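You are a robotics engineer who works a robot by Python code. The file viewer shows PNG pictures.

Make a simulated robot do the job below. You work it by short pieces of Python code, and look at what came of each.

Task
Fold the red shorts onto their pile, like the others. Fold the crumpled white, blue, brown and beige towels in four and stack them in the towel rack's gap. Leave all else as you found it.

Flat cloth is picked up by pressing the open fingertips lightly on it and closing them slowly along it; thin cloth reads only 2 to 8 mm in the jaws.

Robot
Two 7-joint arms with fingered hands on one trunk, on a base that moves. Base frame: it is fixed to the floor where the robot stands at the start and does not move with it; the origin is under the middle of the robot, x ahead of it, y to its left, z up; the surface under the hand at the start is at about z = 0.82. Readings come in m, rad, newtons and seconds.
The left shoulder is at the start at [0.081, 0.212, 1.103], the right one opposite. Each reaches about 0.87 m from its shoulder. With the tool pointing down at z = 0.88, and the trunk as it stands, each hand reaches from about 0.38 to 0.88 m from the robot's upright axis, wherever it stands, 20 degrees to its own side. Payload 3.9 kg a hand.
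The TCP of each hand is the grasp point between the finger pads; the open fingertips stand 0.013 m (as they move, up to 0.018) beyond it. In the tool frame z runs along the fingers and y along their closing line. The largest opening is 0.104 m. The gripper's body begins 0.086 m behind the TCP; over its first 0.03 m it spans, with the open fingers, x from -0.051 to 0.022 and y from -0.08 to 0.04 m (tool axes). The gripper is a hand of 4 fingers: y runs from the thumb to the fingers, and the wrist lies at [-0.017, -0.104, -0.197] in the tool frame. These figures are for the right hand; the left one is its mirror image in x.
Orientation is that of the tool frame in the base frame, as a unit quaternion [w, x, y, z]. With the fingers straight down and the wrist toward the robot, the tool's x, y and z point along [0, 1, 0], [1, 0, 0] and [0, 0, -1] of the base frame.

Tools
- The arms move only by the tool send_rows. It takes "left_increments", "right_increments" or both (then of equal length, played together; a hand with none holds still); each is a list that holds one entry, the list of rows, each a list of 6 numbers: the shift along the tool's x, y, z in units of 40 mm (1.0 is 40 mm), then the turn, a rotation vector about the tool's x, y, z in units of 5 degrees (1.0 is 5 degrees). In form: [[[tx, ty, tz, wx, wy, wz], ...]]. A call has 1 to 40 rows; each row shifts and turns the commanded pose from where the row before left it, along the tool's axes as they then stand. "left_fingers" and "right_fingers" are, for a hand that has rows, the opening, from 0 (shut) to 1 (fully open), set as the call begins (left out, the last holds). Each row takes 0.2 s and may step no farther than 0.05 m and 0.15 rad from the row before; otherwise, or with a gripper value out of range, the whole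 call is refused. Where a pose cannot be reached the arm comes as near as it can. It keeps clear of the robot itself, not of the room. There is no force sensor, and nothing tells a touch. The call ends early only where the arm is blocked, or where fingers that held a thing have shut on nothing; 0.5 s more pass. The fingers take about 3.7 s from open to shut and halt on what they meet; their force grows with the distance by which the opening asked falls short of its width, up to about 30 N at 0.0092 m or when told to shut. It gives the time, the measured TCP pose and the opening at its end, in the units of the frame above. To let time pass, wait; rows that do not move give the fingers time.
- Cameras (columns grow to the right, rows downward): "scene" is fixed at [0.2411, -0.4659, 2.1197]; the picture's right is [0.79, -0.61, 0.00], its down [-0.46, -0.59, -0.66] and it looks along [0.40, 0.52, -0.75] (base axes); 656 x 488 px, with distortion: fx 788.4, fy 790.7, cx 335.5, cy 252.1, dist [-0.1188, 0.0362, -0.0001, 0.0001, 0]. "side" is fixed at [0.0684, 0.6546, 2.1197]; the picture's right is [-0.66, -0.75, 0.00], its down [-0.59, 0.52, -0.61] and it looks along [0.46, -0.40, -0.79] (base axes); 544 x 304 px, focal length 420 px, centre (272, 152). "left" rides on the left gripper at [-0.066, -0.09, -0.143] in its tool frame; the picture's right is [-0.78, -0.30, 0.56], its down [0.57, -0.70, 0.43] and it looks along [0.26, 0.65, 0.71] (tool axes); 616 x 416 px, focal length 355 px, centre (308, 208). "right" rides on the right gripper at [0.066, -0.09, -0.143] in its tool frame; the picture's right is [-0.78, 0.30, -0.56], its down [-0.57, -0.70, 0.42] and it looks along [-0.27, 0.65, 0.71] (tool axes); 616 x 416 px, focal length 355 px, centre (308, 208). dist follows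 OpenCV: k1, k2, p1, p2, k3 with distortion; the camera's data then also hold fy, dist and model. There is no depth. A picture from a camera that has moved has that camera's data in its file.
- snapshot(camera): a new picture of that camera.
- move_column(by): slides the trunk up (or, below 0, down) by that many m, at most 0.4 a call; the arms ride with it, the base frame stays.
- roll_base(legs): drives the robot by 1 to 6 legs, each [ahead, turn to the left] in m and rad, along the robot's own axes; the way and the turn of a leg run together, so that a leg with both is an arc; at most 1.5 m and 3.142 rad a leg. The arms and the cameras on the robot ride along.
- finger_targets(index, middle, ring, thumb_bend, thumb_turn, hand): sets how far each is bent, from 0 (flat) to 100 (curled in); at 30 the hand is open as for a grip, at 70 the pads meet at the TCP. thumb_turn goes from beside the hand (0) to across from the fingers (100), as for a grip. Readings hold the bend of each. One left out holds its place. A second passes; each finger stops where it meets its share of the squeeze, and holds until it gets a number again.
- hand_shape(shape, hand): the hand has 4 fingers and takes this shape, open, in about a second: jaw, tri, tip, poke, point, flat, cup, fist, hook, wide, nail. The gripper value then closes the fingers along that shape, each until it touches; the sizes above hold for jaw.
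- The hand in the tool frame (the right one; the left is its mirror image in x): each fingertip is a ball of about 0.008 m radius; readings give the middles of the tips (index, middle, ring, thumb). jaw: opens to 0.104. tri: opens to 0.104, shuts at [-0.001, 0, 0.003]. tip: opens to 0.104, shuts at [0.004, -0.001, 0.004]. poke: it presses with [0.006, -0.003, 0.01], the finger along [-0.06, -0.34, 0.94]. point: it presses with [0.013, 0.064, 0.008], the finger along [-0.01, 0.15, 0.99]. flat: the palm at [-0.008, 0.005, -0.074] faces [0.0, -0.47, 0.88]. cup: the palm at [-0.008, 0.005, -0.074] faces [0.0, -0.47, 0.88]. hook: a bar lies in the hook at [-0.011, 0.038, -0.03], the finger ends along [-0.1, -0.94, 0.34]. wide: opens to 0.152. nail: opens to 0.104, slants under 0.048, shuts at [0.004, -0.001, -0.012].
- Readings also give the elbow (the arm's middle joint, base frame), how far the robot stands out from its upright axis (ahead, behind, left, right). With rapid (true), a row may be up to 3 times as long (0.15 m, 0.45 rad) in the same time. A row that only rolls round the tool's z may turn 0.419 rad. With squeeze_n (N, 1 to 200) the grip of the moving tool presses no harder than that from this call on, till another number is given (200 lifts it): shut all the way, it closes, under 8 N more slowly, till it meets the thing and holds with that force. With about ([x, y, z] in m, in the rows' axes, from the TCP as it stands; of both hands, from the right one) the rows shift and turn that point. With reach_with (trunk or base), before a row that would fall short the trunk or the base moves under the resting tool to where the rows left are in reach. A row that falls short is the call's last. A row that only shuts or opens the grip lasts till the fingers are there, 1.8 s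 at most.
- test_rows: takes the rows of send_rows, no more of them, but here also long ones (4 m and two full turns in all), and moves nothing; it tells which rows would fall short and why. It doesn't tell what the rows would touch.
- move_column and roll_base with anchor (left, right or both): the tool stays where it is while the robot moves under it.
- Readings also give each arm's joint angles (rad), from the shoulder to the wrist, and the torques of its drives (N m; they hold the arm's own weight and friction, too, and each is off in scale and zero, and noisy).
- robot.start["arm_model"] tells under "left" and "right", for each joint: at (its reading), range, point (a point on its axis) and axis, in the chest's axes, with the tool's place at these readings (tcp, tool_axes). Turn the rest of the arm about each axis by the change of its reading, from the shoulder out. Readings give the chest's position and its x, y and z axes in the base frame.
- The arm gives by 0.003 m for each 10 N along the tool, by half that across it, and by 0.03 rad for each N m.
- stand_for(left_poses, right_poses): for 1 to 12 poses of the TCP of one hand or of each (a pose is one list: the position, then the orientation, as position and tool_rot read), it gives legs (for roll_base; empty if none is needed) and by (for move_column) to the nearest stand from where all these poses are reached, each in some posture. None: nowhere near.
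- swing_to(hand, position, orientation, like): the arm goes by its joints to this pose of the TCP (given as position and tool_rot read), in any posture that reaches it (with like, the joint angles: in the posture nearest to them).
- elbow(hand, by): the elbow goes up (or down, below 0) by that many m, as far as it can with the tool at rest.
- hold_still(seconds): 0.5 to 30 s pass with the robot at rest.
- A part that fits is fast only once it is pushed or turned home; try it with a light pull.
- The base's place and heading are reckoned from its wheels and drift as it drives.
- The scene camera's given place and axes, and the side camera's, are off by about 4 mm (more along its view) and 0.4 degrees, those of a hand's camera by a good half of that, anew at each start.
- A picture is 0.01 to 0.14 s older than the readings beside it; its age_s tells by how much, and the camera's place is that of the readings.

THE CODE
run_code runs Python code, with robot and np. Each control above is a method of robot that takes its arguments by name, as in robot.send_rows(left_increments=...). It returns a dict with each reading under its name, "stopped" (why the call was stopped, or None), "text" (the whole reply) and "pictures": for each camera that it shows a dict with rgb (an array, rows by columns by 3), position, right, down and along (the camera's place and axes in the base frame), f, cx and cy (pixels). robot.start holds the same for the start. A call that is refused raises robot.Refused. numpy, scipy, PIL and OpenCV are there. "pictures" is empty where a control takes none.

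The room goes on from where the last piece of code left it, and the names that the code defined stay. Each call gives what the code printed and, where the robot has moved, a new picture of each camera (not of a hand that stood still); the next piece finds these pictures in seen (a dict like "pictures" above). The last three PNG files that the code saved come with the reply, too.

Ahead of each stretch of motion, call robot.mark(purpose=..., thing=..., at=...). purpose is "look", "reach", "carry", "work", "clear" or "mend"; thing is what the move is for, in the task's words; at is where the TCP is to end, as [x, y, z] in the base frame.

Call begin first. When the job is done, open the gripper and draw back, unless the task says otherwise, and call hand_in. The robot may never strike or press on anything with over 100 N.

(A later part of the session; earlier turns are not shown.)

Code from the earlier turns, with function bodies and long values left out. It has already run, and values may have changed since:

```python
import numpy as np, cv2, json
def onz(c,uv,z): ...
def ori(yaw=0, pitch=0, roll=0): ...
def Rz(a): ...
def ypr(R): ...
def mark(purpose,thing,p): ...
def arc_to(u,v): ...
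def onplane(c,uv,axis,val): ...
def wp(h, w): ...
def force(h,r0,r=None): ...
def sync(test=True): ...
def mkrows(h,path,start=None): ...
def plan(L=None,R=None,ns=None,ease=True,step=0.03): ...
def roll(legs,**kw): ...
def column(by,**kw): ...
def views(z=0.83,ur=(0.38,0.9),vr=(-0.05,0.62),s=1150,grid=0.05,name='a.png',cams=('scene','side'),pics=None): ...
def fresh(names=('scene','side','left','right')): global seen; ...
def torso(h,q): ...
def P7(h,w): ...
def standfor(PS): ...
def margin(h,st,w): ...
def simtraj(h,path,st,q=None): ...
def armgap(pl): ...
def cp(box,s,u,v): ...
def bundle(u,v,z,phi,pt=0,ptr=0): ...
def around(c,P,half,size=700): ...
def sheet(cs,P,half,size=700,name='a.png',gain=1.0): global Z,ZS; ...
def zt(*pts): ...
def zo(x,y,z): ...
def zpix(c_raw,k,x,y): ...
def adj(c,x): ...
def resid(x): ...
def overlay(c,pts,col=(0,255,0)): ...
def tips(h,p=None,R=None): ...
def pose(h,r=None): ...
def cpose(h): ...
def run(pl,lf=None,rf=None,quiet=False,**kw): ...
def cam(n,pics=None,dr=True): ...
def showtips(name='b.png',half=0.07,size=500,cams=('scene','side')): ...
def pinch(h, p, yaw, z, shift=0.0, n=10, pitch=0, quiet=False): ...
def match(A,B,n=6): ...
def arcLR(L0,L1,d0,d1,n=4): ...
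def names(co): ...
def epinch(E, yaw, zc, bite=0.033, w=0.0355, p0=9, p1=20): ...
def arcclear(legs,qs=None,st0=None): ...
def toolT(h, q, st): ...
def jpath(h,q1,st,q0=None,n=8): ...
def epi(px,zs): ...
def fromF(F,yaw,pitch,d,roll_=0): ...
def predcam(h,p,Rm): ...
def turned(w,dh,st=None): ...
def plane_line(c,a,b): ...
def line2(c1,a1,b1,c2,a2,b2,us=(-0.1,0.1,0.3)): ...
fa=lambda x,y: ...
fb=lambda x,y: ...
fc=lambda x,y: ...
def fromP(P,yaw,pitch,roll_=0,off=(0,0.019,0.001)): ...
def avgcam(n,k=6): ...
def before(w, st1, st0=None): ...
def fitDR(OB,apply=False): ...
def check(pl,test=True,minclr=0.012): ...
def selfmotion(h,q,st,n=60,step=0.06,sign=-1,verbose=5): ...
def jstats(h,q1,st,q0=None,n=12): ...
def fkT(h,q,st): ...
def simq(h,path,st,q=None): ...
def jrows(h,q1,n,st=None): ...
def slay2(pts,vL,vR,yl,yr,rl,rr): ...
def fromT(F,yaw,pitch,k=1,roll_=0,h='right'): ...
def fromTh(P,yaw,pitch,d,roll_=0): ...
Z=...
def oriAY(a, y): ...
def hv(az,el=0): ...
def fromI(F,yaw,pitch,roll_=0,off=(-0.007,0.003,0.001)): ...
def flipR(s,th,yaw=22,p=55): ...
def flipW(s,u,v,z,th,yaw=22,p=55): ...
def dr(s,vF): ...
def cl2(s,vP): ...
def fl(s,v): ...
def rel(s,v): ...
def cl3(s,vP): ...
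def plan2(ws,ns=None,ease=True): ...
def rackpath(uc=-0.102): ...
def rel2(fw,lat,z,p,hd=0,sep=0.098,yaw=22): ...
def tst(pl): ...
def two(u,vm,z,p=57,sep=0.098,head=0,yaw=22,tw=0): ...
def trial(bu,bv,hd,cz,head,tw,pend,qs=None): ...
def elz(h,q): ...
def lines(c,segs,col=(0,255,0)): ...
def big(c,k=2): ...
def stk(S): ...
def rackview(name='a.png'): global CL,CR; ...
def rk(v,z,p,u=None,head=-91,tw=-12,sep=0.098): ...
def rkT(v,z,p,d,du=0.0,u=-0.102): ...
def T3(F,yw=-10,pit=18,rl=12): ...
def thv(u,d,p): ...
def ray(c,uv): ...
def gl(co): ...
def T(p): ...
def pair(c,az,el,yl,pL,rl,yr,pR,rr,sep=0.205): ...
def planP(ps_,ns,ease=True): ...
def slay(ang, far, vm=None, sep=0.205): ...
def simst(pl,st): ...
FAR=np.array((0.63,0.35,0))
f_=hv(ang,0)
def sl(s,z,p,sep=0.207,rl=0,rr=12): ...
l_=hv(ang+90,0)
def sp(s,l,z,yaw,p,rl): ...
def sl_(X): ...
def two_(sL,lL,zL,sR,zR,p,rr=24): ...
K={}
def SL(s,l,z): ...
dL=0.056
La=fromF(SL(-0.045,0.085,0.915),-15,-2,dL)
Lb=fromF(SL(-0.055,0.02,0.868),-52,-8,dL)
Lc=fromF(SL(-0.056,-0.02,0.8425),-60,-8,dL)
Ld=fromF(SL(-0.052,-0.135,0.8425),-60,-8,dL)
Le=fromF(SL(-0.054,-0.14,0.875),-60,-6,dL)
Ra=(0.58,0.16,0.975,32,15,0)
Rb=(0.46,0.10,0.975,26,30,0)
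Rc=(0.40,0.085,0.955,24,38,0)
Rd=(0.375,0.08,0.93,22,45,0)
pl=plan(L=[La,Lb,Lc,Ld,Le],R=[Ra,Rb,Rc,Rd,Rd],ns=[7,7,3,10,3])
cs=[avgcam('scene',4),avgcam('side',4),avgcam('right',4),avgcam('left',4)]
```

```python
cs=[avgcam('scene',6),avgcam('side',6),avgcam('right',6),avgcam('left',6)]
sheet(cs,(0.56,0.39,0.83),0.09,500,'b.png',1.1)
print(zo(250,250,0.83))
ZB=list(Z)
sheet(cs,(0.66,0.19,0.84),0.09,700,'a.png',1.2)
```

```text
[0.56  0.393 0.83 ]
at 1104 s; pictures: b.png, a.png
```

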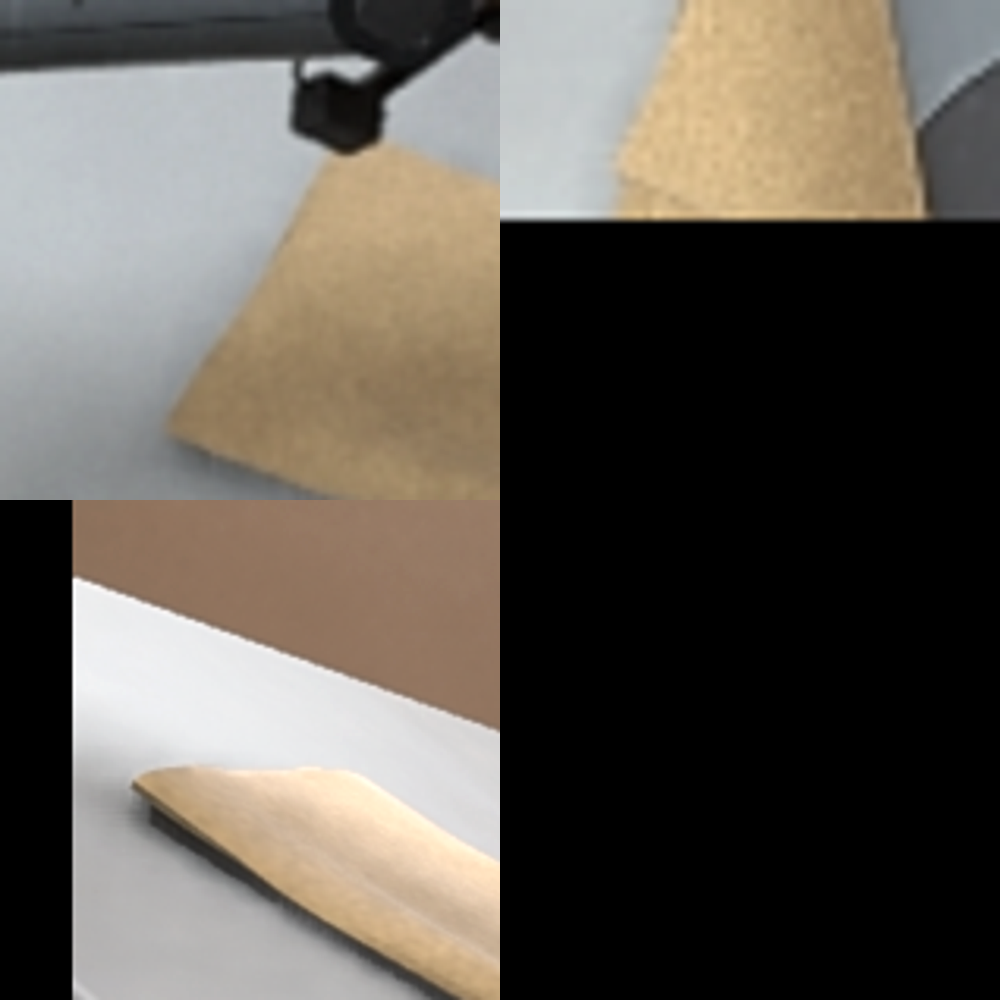

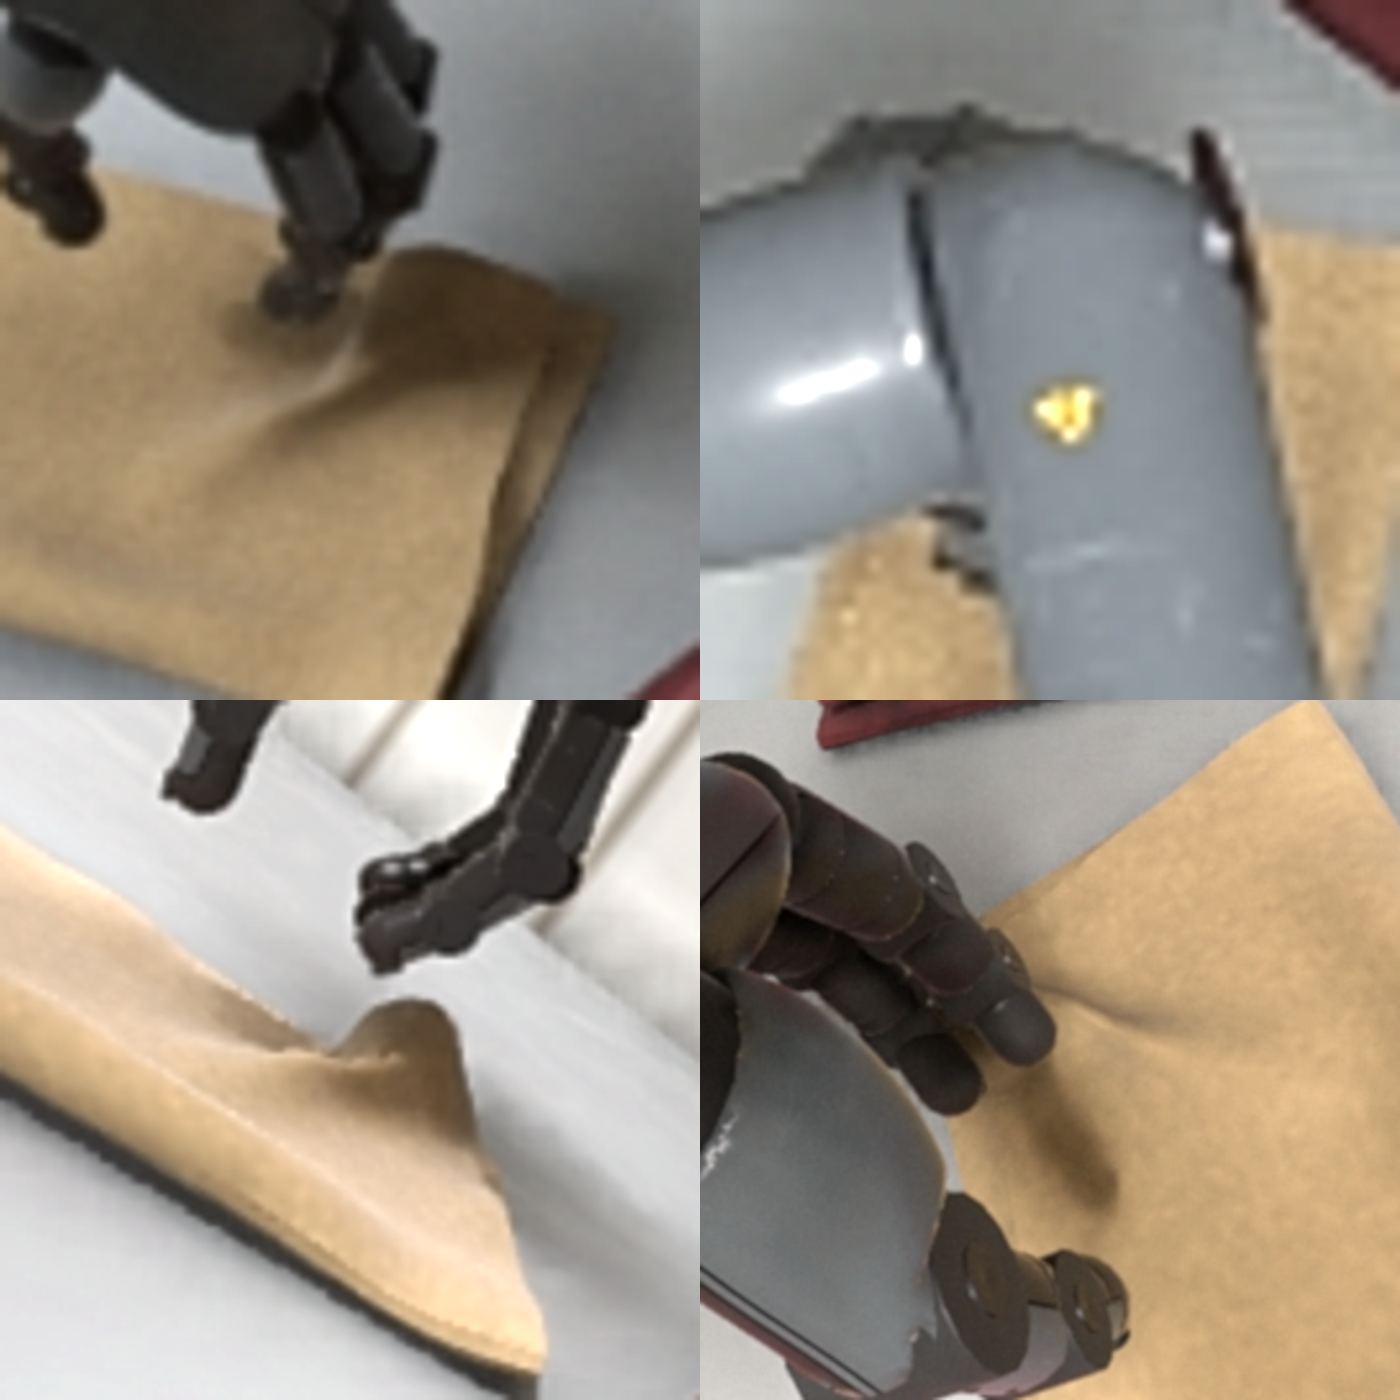

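```python
for a1,a2 in [((400,255),(400,1000)),((425,248),(425,1003)),((350,350),(385,1057)),((310,405),(340,1065))]:
    print(zt(a1,a2))
print('ridge via left', zt((350,355),(1040,988)), zt((290,420),(1140,1022)))
print('topR',zo(557,297,0.833),'lowR',zo(616,316,0.825),'foldR',zo(1315,700,0.83), zo(545,1365,0.832))
print('far edge',zo(115,172,0.83),zo(275,215,0.83),zo(945,1115,0.83),zo(975,1220,0.825))
def zb(x,y,z):
    c_=ZB[(x//500)+2*(y//500)]; return onz(c_,(x%500,y%500),z)
print('foldL',zb(168,430,0.835),'topL',zb(385,138,0.83),zb(617,160,0.83),'low L',zb(615,215,0.825),zb(322,170,0.825),zb(700,200,0.83))
```

```text
(array([0.685, 0.196, 0.853]), array([0., 0.]))
(array([0.689, 0.191, 0.856]), array([0., 0.]))
(array([0.658, 0.186, 0.847]), array([0.003, 0.003]))
(array([0.642, 0.188, 0.841]), array([0., 0.]))
ridge via left (array([0.652, 0.18 , 0.861]), array([0., 0.])) (array([0.633, 0.186, 0.846]), array([0., 0.]))
topR [0.711 0.167 0.833] lowR [0.72  0.156 0.825] foldR [0.593 0.096 0.83 ] [0.595 0.101 0.832]
far edge [0.664 0.286 0.83 ] [0.682 0.243 0.83 ] [0.7   0.202 0.83 ] [0.69  0.23  0.825]
foldL [0.49  0.352 0.835] topL [0.626 0.394 0.83 ] [0.625 0.393 0.83 ] low L [0.614 0.407 0.825] [0.603 0.404 0.825] [0.591 0.386 0.83 ]
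at 1104 s; pictures: none, as the robot has not moved
```

```python
O2=np.array((0.594,0.098,0.)); s2=hv(22.3,0); l2=hv(112.3,0)
def S2(s,l,z): X=O2+s2*s+l2*l; return np.array((X[0],X[1],z))
def s2_(X): return np.round([(X-O2)@s2,(X-O2)@l2,X[2]],4)
def TI(F,yw,pit,rl,off=(0.009,0.028,0.005)):
    Rm=ori(yw,pit,rl); X=np.array(F)-Rm@np.array(off); return (X[0],X[1],X[2],yw,pit,rl)
for X in [(0.72,0.156,0.825),(0.711,0.167,0.833),(0.688,0.192,0.856),(0.611,0.412,0.825),(0.625,0.393,0.83)]: print(s2_(np.array(X)))
print(s2_(zo(540,370,0.833)),s2_(zo(495,500,0.833)))
La=fromF(S2(0.10,0.12,0.89),-63,-7,dL)
Lb=fromF(S2(0.098,0.205,0.868),-68,-8,dL)
Lc=fromF(S2(0.098,0.21,0.8375),-68,-8,dL)
Ra=(0.50,0.10,0.945,20,20,-3)
Rb=TI(S2(0.108,0.026,0.875),15,-13,-14)
Rc=TI(S2(0.112,0.027,0.834),15,-15,-15)
pl=plan(L=[La,Lb,Lc],R=[Ra,Rb,Rc],ns=[9,11,5]); ok=check(pl)
Rm=ori(*Rc[3:])
for of_ in [(0.009,0.028,0.005),(-0.011,0.028,0.004),(-0.032,0.028,0.0),(0,-0.028,0.003)]: print(s2_(np.array(Rc[:3])+Rm@np.array(of_)))
```

```text
[0.139 0.006 0.825]
[0.134 0.019 0.833]
[0.123 0.051 0.856]
[0.135 0.284 0.825]
[0.141 0.261 0.83 ]
[0.112 0.016 0.833] [0.072 0.012 0.833]
left 25 rows; max step 0.010 0.011 [ 0.84  0.74 -0.93  1.33  1.42 -1.04 -0.66] err 0.0002 clr 0.167 ('low', 15, 0)
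right 25 rows; max step 0.021 0.070 [ 1.16  0.25 -1.3   0.85  0.84 -1.09  0.62] err 0.0002 clr 0.149 ('rack2', 5, 0)
arm gap 0.061 24 [18, 21]
every row is in reach
[0.112 0.027 0.834]
[0.111 0.008 0.84 ]
[ 0.111 -0.011  0.849]
[0.058 0.026 0.853]
at 1104 s; pictures: scene, side
```

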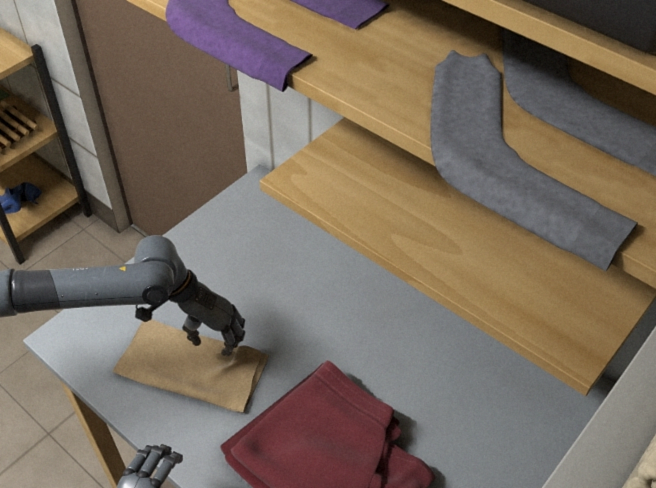

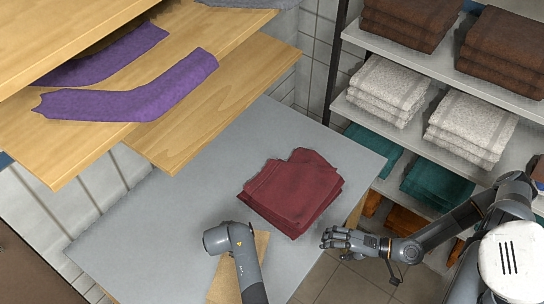

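```python
mark('mend','beige towel',Rc[:3])
r=run(pl,rf=0.27)
print([s2_(X) for X in tips('right')]); print([s2_(X) for X in tips('left')])
fresh()
cs=[avgcam('scene',4),avgcam('side',4),avgcam('right',4),avgcam('left',4)]
sheet(cs,(0.62,0.27,0.84),0.17,700,'a.png',1.1)
```

```text
t 1109.3 stopped None
  left [0.596 0.353 0.847] err [ 1.1 -1.4  1.5] ypr [-68.   -7.9   0.1] w 0.0406 bend [54, 54, 54, 55] q [ 0.9  0.7 -0.9  1.3  1.4 -1.1 -0.7] clr 0.252 low
  right [0.665 0.151 0.849] err [ 0.3 -0.3  0.9] ypr [ 14.8 -14.8 -14.8] w 0.0398 bend [54, 54, 54, 55] q [ 1.1  0.2 -1.3  0.8  0.8 -1.1  0.6] clr 0.166 low
[array([0.113, 0.027, 0.836]), array([0.112, 0.008, 0.841]), array([ 0.111, -0.012,  0.85 ]), array([0.058, 0.026, 0.854])]
[array([0.09 , 0.208, 0.839]), array([0.11 , 0.208, 0.839]), array([0.13 , 0.208, 0.843]), array([0.099, 0.266, 0.848])]
at 1109 s; pictures: scene, right, left, side, a.png
```

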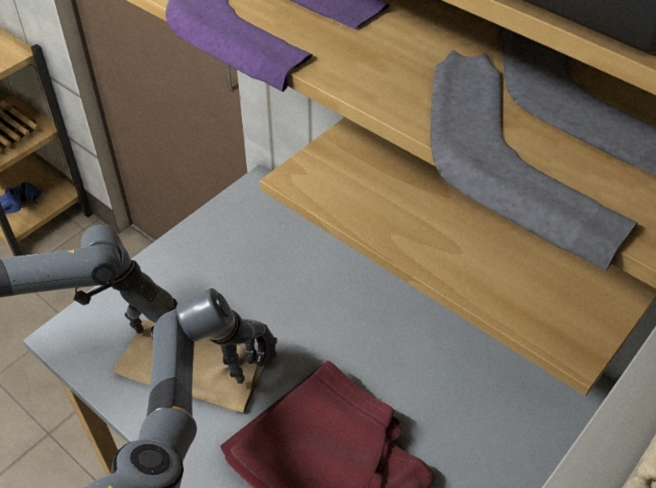

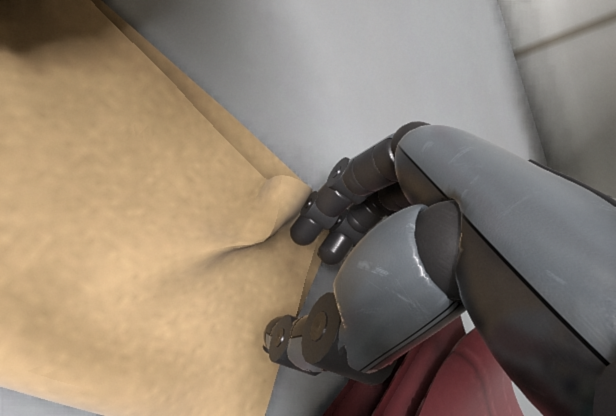

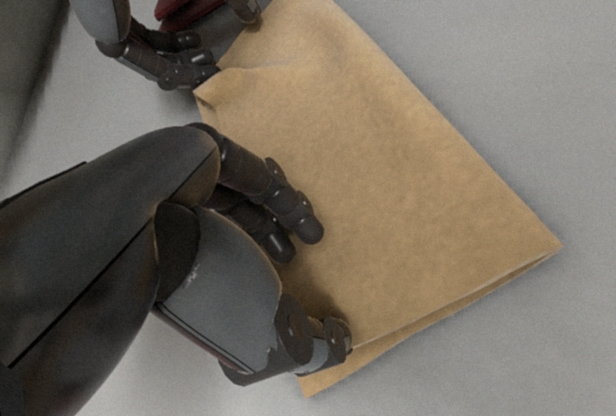

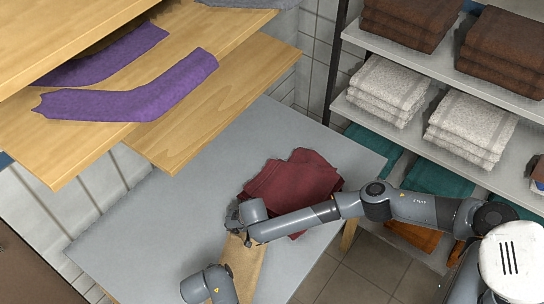

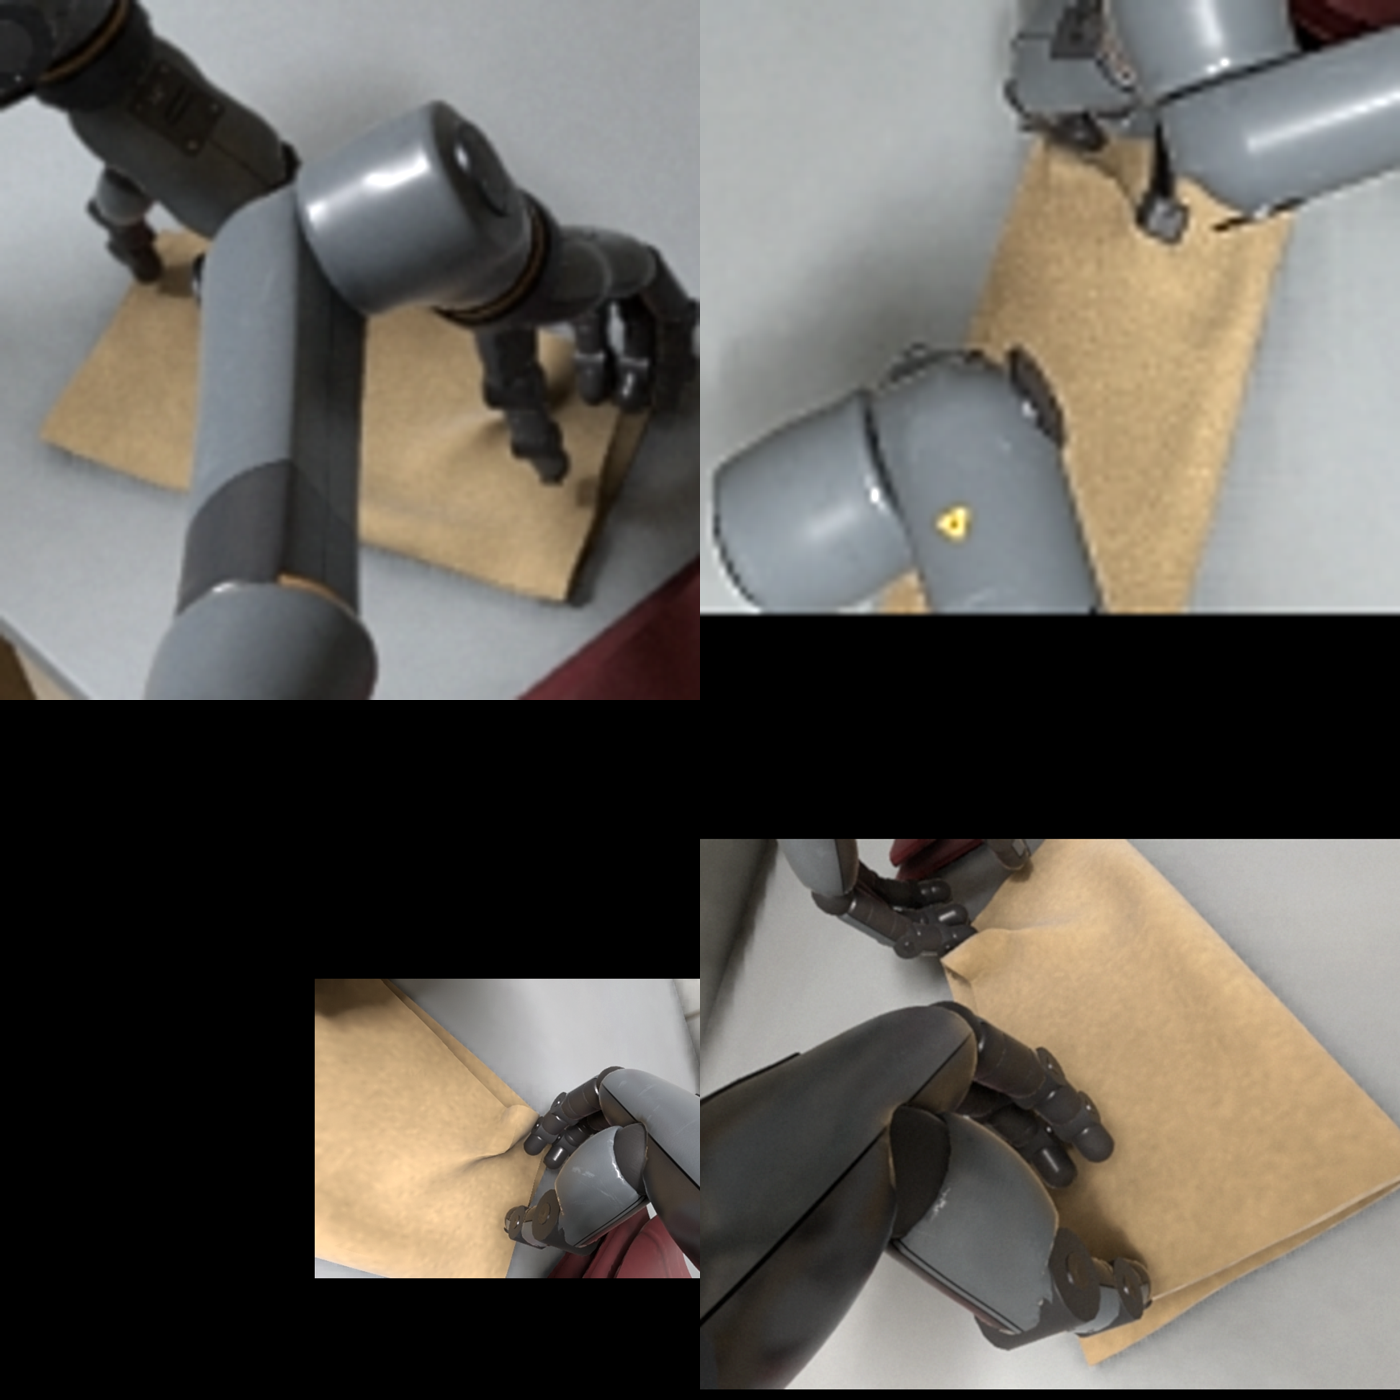

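```python
print('low edge',s2_(zo(1095,1363,0.825)),s2_(zo(1250,1268,0.825)),'top edge',s2_(zo(1155,1298,0.831)),s2_(zo(1250,1255,0.835)))
Rc2=TI(S2(0.112,0.027,0.8315),15,-15,-15)
Ld=fromF(S2(0.098,0.228,0.8375),-68,-8,dL)
pl=plan(L=[Lc,Ld],R=[Rc2,Rc2],ns=[2,6]); r=run(pl)
fresh()
cs=[avgcam('scene',4),avgcam('side',4),avgcam('right',4),avgcam('left',4)]
sheet(cs,(0.62,0.27,0.84),0.17,700,'a.png',1.1)
```

```text
low edge [0.134 0.279 0.825] [0.063 0.276 0.825] top edge [0.098 0.27  0.831] [0.059 0.275 0.835]
t 1111.3 stopped None
  left [0.589 0.369 0.847] err [ 1.3 -2.4  1.7] ypr [-67.9  -7.8   0.2] w 0.0413 bend [54, 54, 54, 54] q [ 0.8  0.8 -0.9  1.3  1.4 -1.1 -0.7] clr 0.264 low
  right [0.666 0.152 0.848] err [0.6 0.2 1.8] ypr [ 14.9 -14.7 -14.8] w 0.0398 bend [55, 54, 54, 55] q [ 1.1  0.2 -1.3  0.8  0.8 -1.1  0.6] clr 0.166 low
at 1111 s; pictures: scene, left, side, a.png
```

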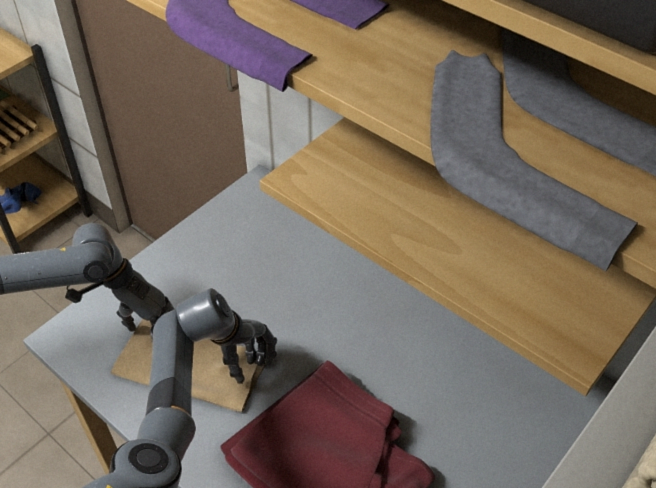

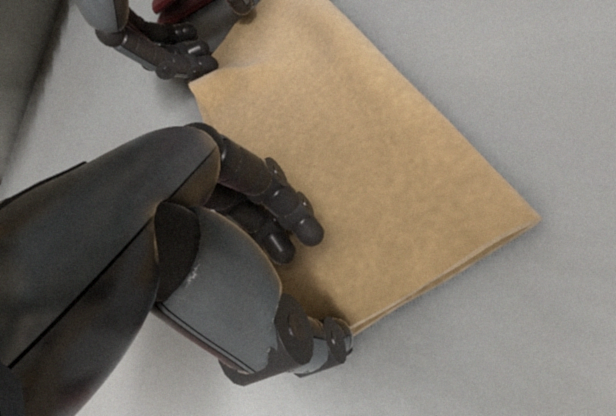

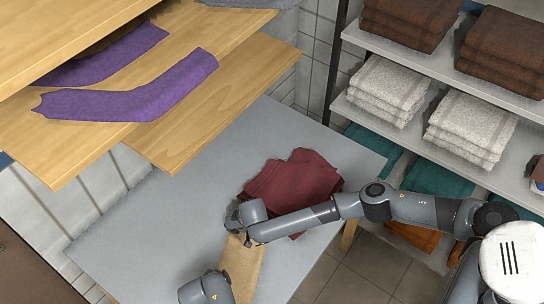

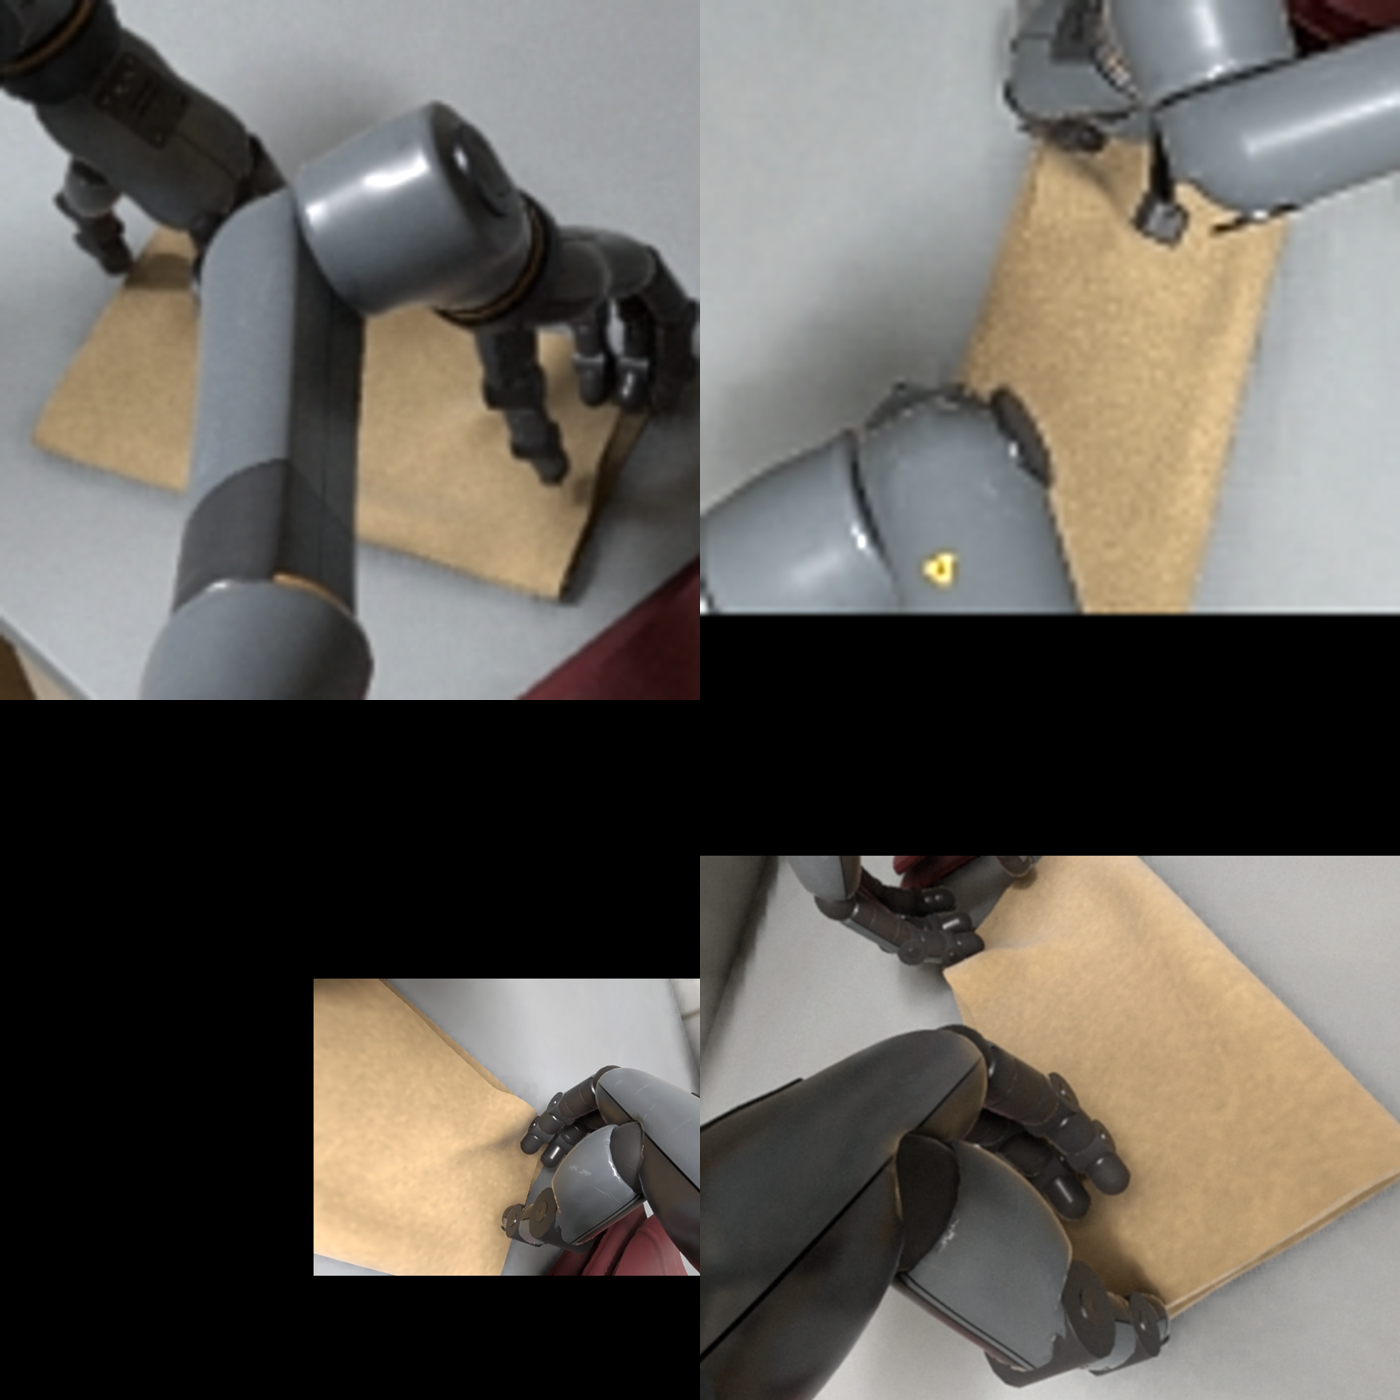

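```python
Le=fromF(S2(0.098,0.227,0.8345),-68,-8,dL)
Rd=TI(S2(0.112,0.027,0.8325),15,-15,-15)
Re=TI(S2(0.113,0.0135,0.8325),15,-15,-15)
pl=plan(L=[Le,Le],R=[Rd,Re],ns=[2,6]); r=run(pl)
fresh()
cs=[avgcam('scene',4),avgcam('side',4),avgcam('right',4),avgcam('left',4)]
sheet(cs,(0.62,0.27,0.84),0.17,700,'a.png',1.1)
```

```text
t 1113.6 stopped None
  left [0.589 0.369 0.845] err [ 0.3 -1.1  2.9] ypr [-67.9  -7.7   0.2] w 0.0417 bend [54, 54, 54, 54] q [ 0.8  0.8 -0.9  1.3  1.4 -1.1 -0.7] clr 0.265 low
  right [0.671 0.143 0.849] err [-0.3  3.1  1.8] ypr [ 15.  -14.9 -14.7] w 0.0406 bend [54, 54, 54, 55] q [ 1.2  0.3 -1.3  0.8  0.9 -1.1  0.6] clr 0.161 low
at 1114 s; pictures: scene, right, side, a.png
```

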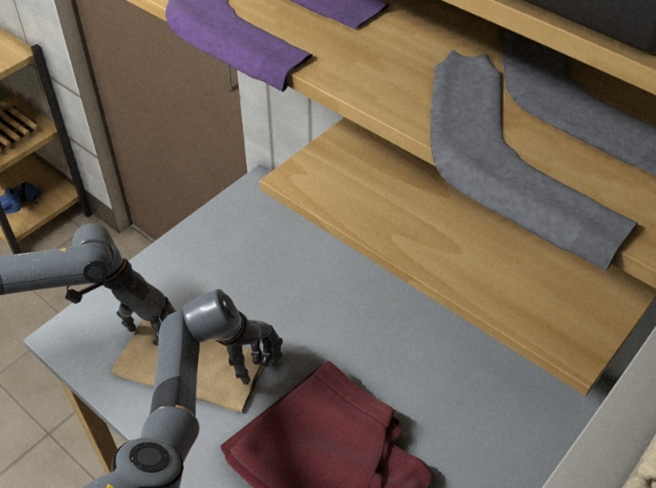

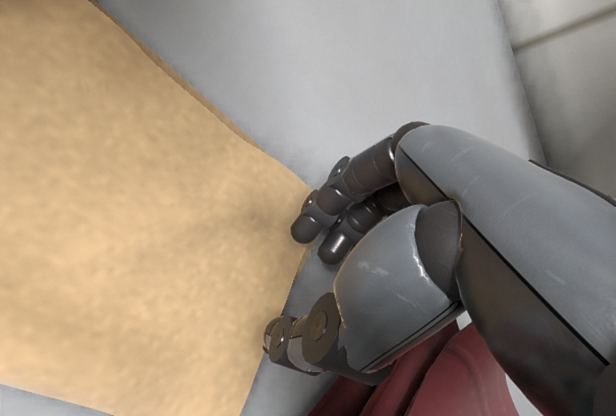

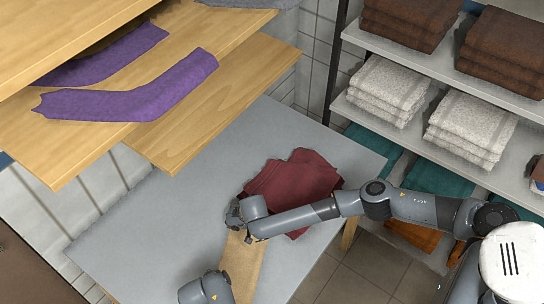

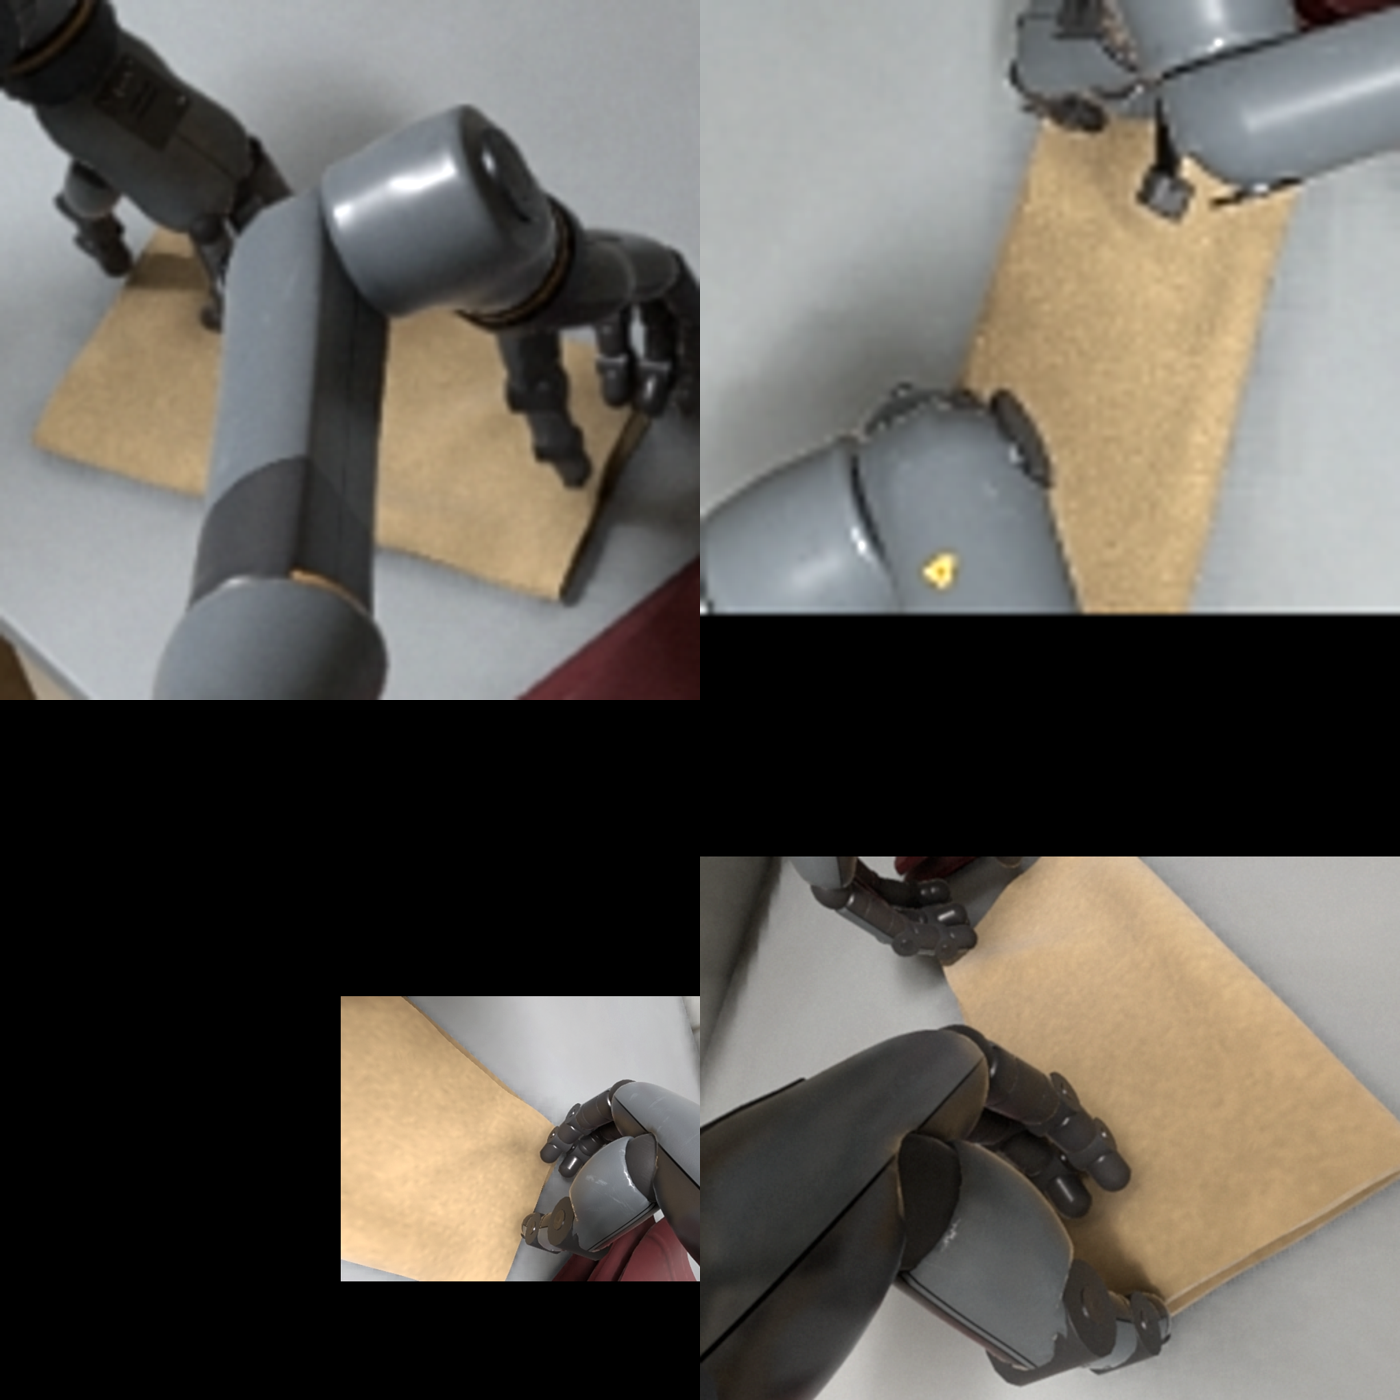

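```python
vm=0.225
def rigid(t):
    th=67.7*t; Rr=Rz(np.radians(th)) if abs(Rz(np.pi/2)[0,0])<1e-6 else Rz(th)
    c0=S2(0.069,0.002,0); c1=np.array((0.657,vm,0))
    c_=c0+(c1-c0)*t
    return th,(lambda s,l,z: c_+Rr@(S2(s,l,0)-c0)+np.array((0,0,z)))
Ls=[];Rs=[]
for t_ in (0.1,0.3,0.5,0.7,0.9,1.0):
    th,M=rigid(t_)
    Ls.append(fromF(M(0.098,0.227,0.8355),-68+th,-8,dL))
    Rs.append(TI(M(0.113,0.016,0.8325),15+0.85*th,-15+5*t_,-15+7*t_))
print(np.round(Ls[-1],3),np.round(Rs[-1],3),M(0.002,0.281,0),M(0.137,0.281,0))
pl=plan(L=Ls,R=Rs,ns=[3,3,3,3,3,3],ease=False); ok=check(pl)
```

```text
[ 0.405  0.254  0.843 -0.3   -8.     0.   ] [  0.643   0.241   0.843  72.545 -10.     -8.   ] [0.378 0.158 0.   ] [0.378 0.293 0.   ]
left 18 rows; max step 0.019 0.085 [ 0.32  0.64 -1.02  2.1   0.13 -1.47  1.2 ] err 0.0 clr 0.278 ('low', 18, 0)
right 18 rows; max step 0.008 0.071 [ 1.18  0.19 -1.2   0.78  1.35 -0.88 -0.57] err 0.0001 clr 0.162 ('low', 15, 0)
arm gap 0.08 4 [20, 21]
every row is in reach
at 1114 s; pictures: scene, side
```

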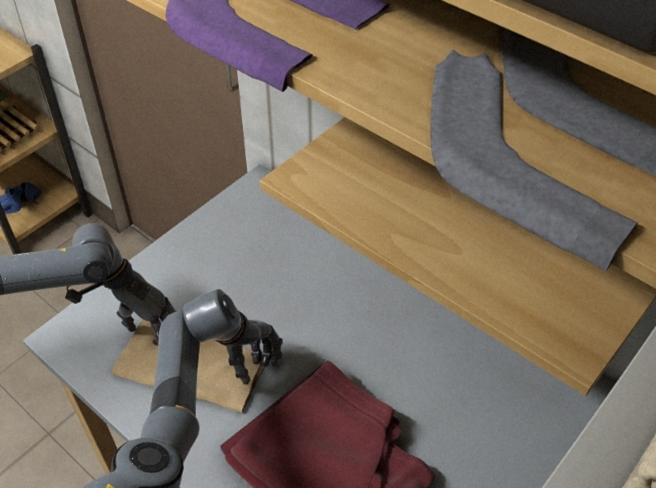

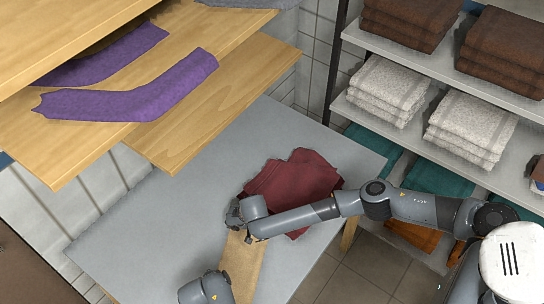

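```python
mark('work','beige towel',Ls[-1][:3])
r=run(pl)
fresh()
cs=[avgcam('scene',4),avgcam('side',4),avgcam('right',4),avgcam('left',4)]
sheet(cs,(0.52,0.225,0.84),0.18,700,'a.png',1.1)
```

```text
t 1117.7 stopped None
  left [0.406 0.255 0.845] err [0.8 0.9 1.7] ypr [-0.3 -7.8  0.1] w 0.0413 bend [54, 54, 54, 54] q [ 0.3  0.7 -1.   2.1  0.2 -1.5  1.2] clr 0.403 low
  right [0.644 0.242 0.845] err [0.7 0.3 1.1] ypr [ 72.4 -10.2  -7.9] w 0.0406 bend [54, 54, 54, 55] q [ 1.2  0.2 -1.2  0.8  1.3 -0.9 -0.6] clr 0.166 low
at 1118 s; pictures: scene, right, left, side, a.png
```

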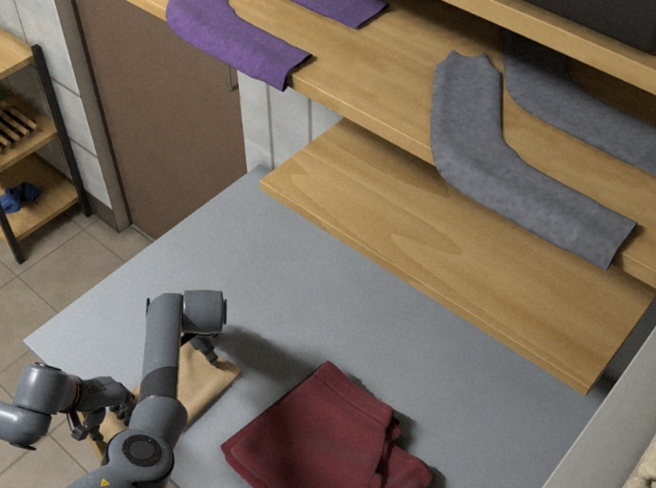

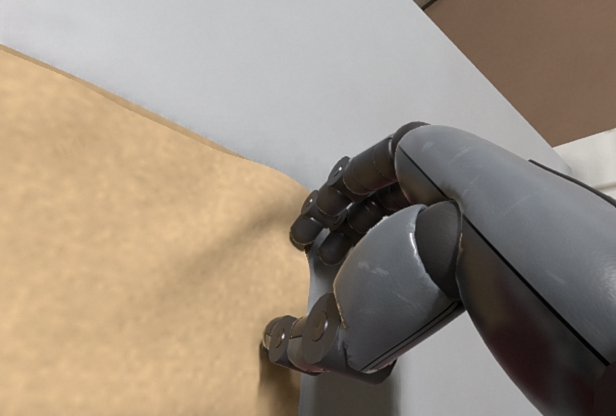

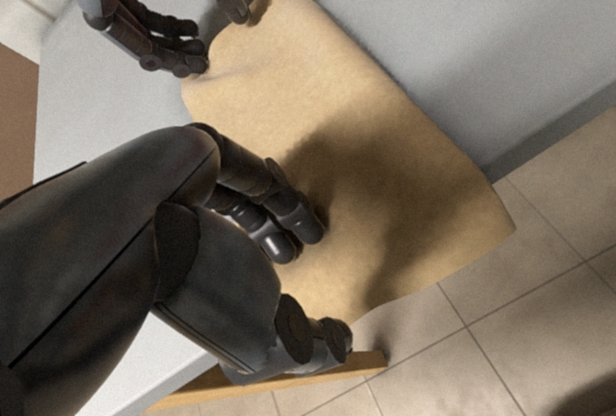

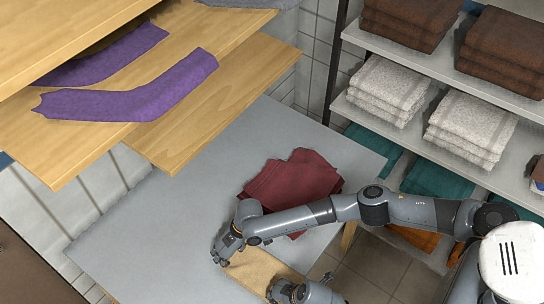

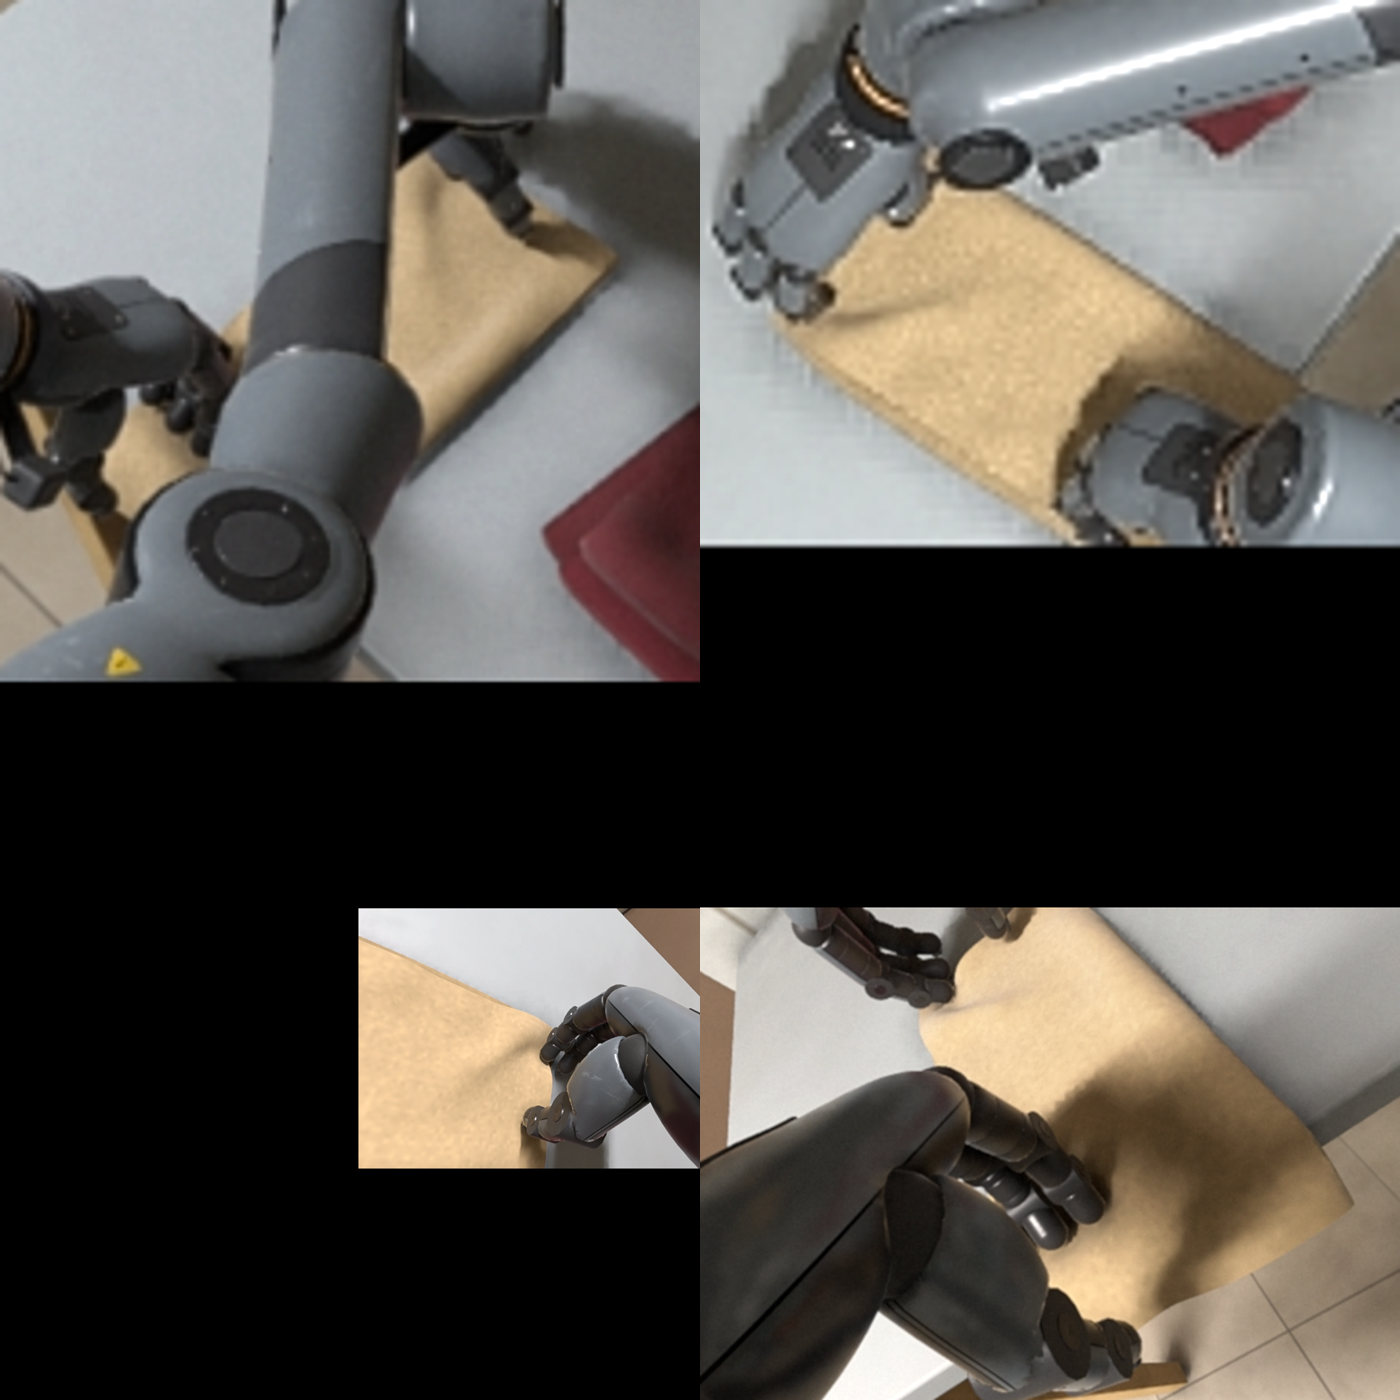

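```python
print('far fold corner',zo(615,256,0.835),'fold line',zo(425,452,0.83),zo(1010,195,0.835),zo(1300,385,0.835))
print('open edge',zo(790,335,0.826),zo(1075,540,0.826),zo(360,936,0.826),zo(510,1008,0.826))
print('far end',zo(548,1160,0.83),zo(552,1075,0.83))
for z_ in (0.815,0.825,0.835): print(z_,'near fold corner',zo(1352,1203,z_),'near edge',zo(1250,1275,z_),zo(1175,1305,z_),zo(1142,1335,z_),'scene',zo(103,450,z_))
print('table edge Lcam',zo(1320,1130,0.822),zo(1395,1075,0.822),zo(870,1335,0.822),zo(925,1345,0.822))
print('fold side',zo(1290,1110,0.835),zo(1180,985,0.835))
```

```text
far fold corner [0.654 0.167 0.835] fold line [0.508 0.159 0.83 ] [0.594 0.168 0.835] [0.411 0.163 0.835]
open edge [0.641 0.295 0.826] [0.459 0.291 0.826] [0.494 0.295 0.826] [0.601 0.297 0.826]
far end [0.666 0.184 0.83 ] [0.655 0.252 0.83 ]
0.815 near fold corner [0.383 0.162 0.815] near edge [0.379 0.207 0.815] [0.384 0.238 0.815] [0.381 0.257 0.815] scene [0.403 0.294 0.815]
0.825 near fold corner [0.38  0.164 0.825] near edge [0.377 0.206 0.825] [0.382 0.235 0.825] [0.379 0.253 0.825] scene [0.401 0.288 0.825]
0.835 near fold corner [0.377 0.165 0.835] near edge [0.375 0.205 0.835] [0.379 0.233 0.835] [0.376 0.249 0.835] scene [0.399 0.282 0.835]
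table edge Lcam [0.409 0.155 0.822] [0.411 0.124 0.822] [0.458 0.405 0.822] [0.432 0.365 0.822]
fold side [0.417 0.16  0.835] [0.502 0.158 0.835]
at 1118 s; pictures: none, as the robot has not moved
```

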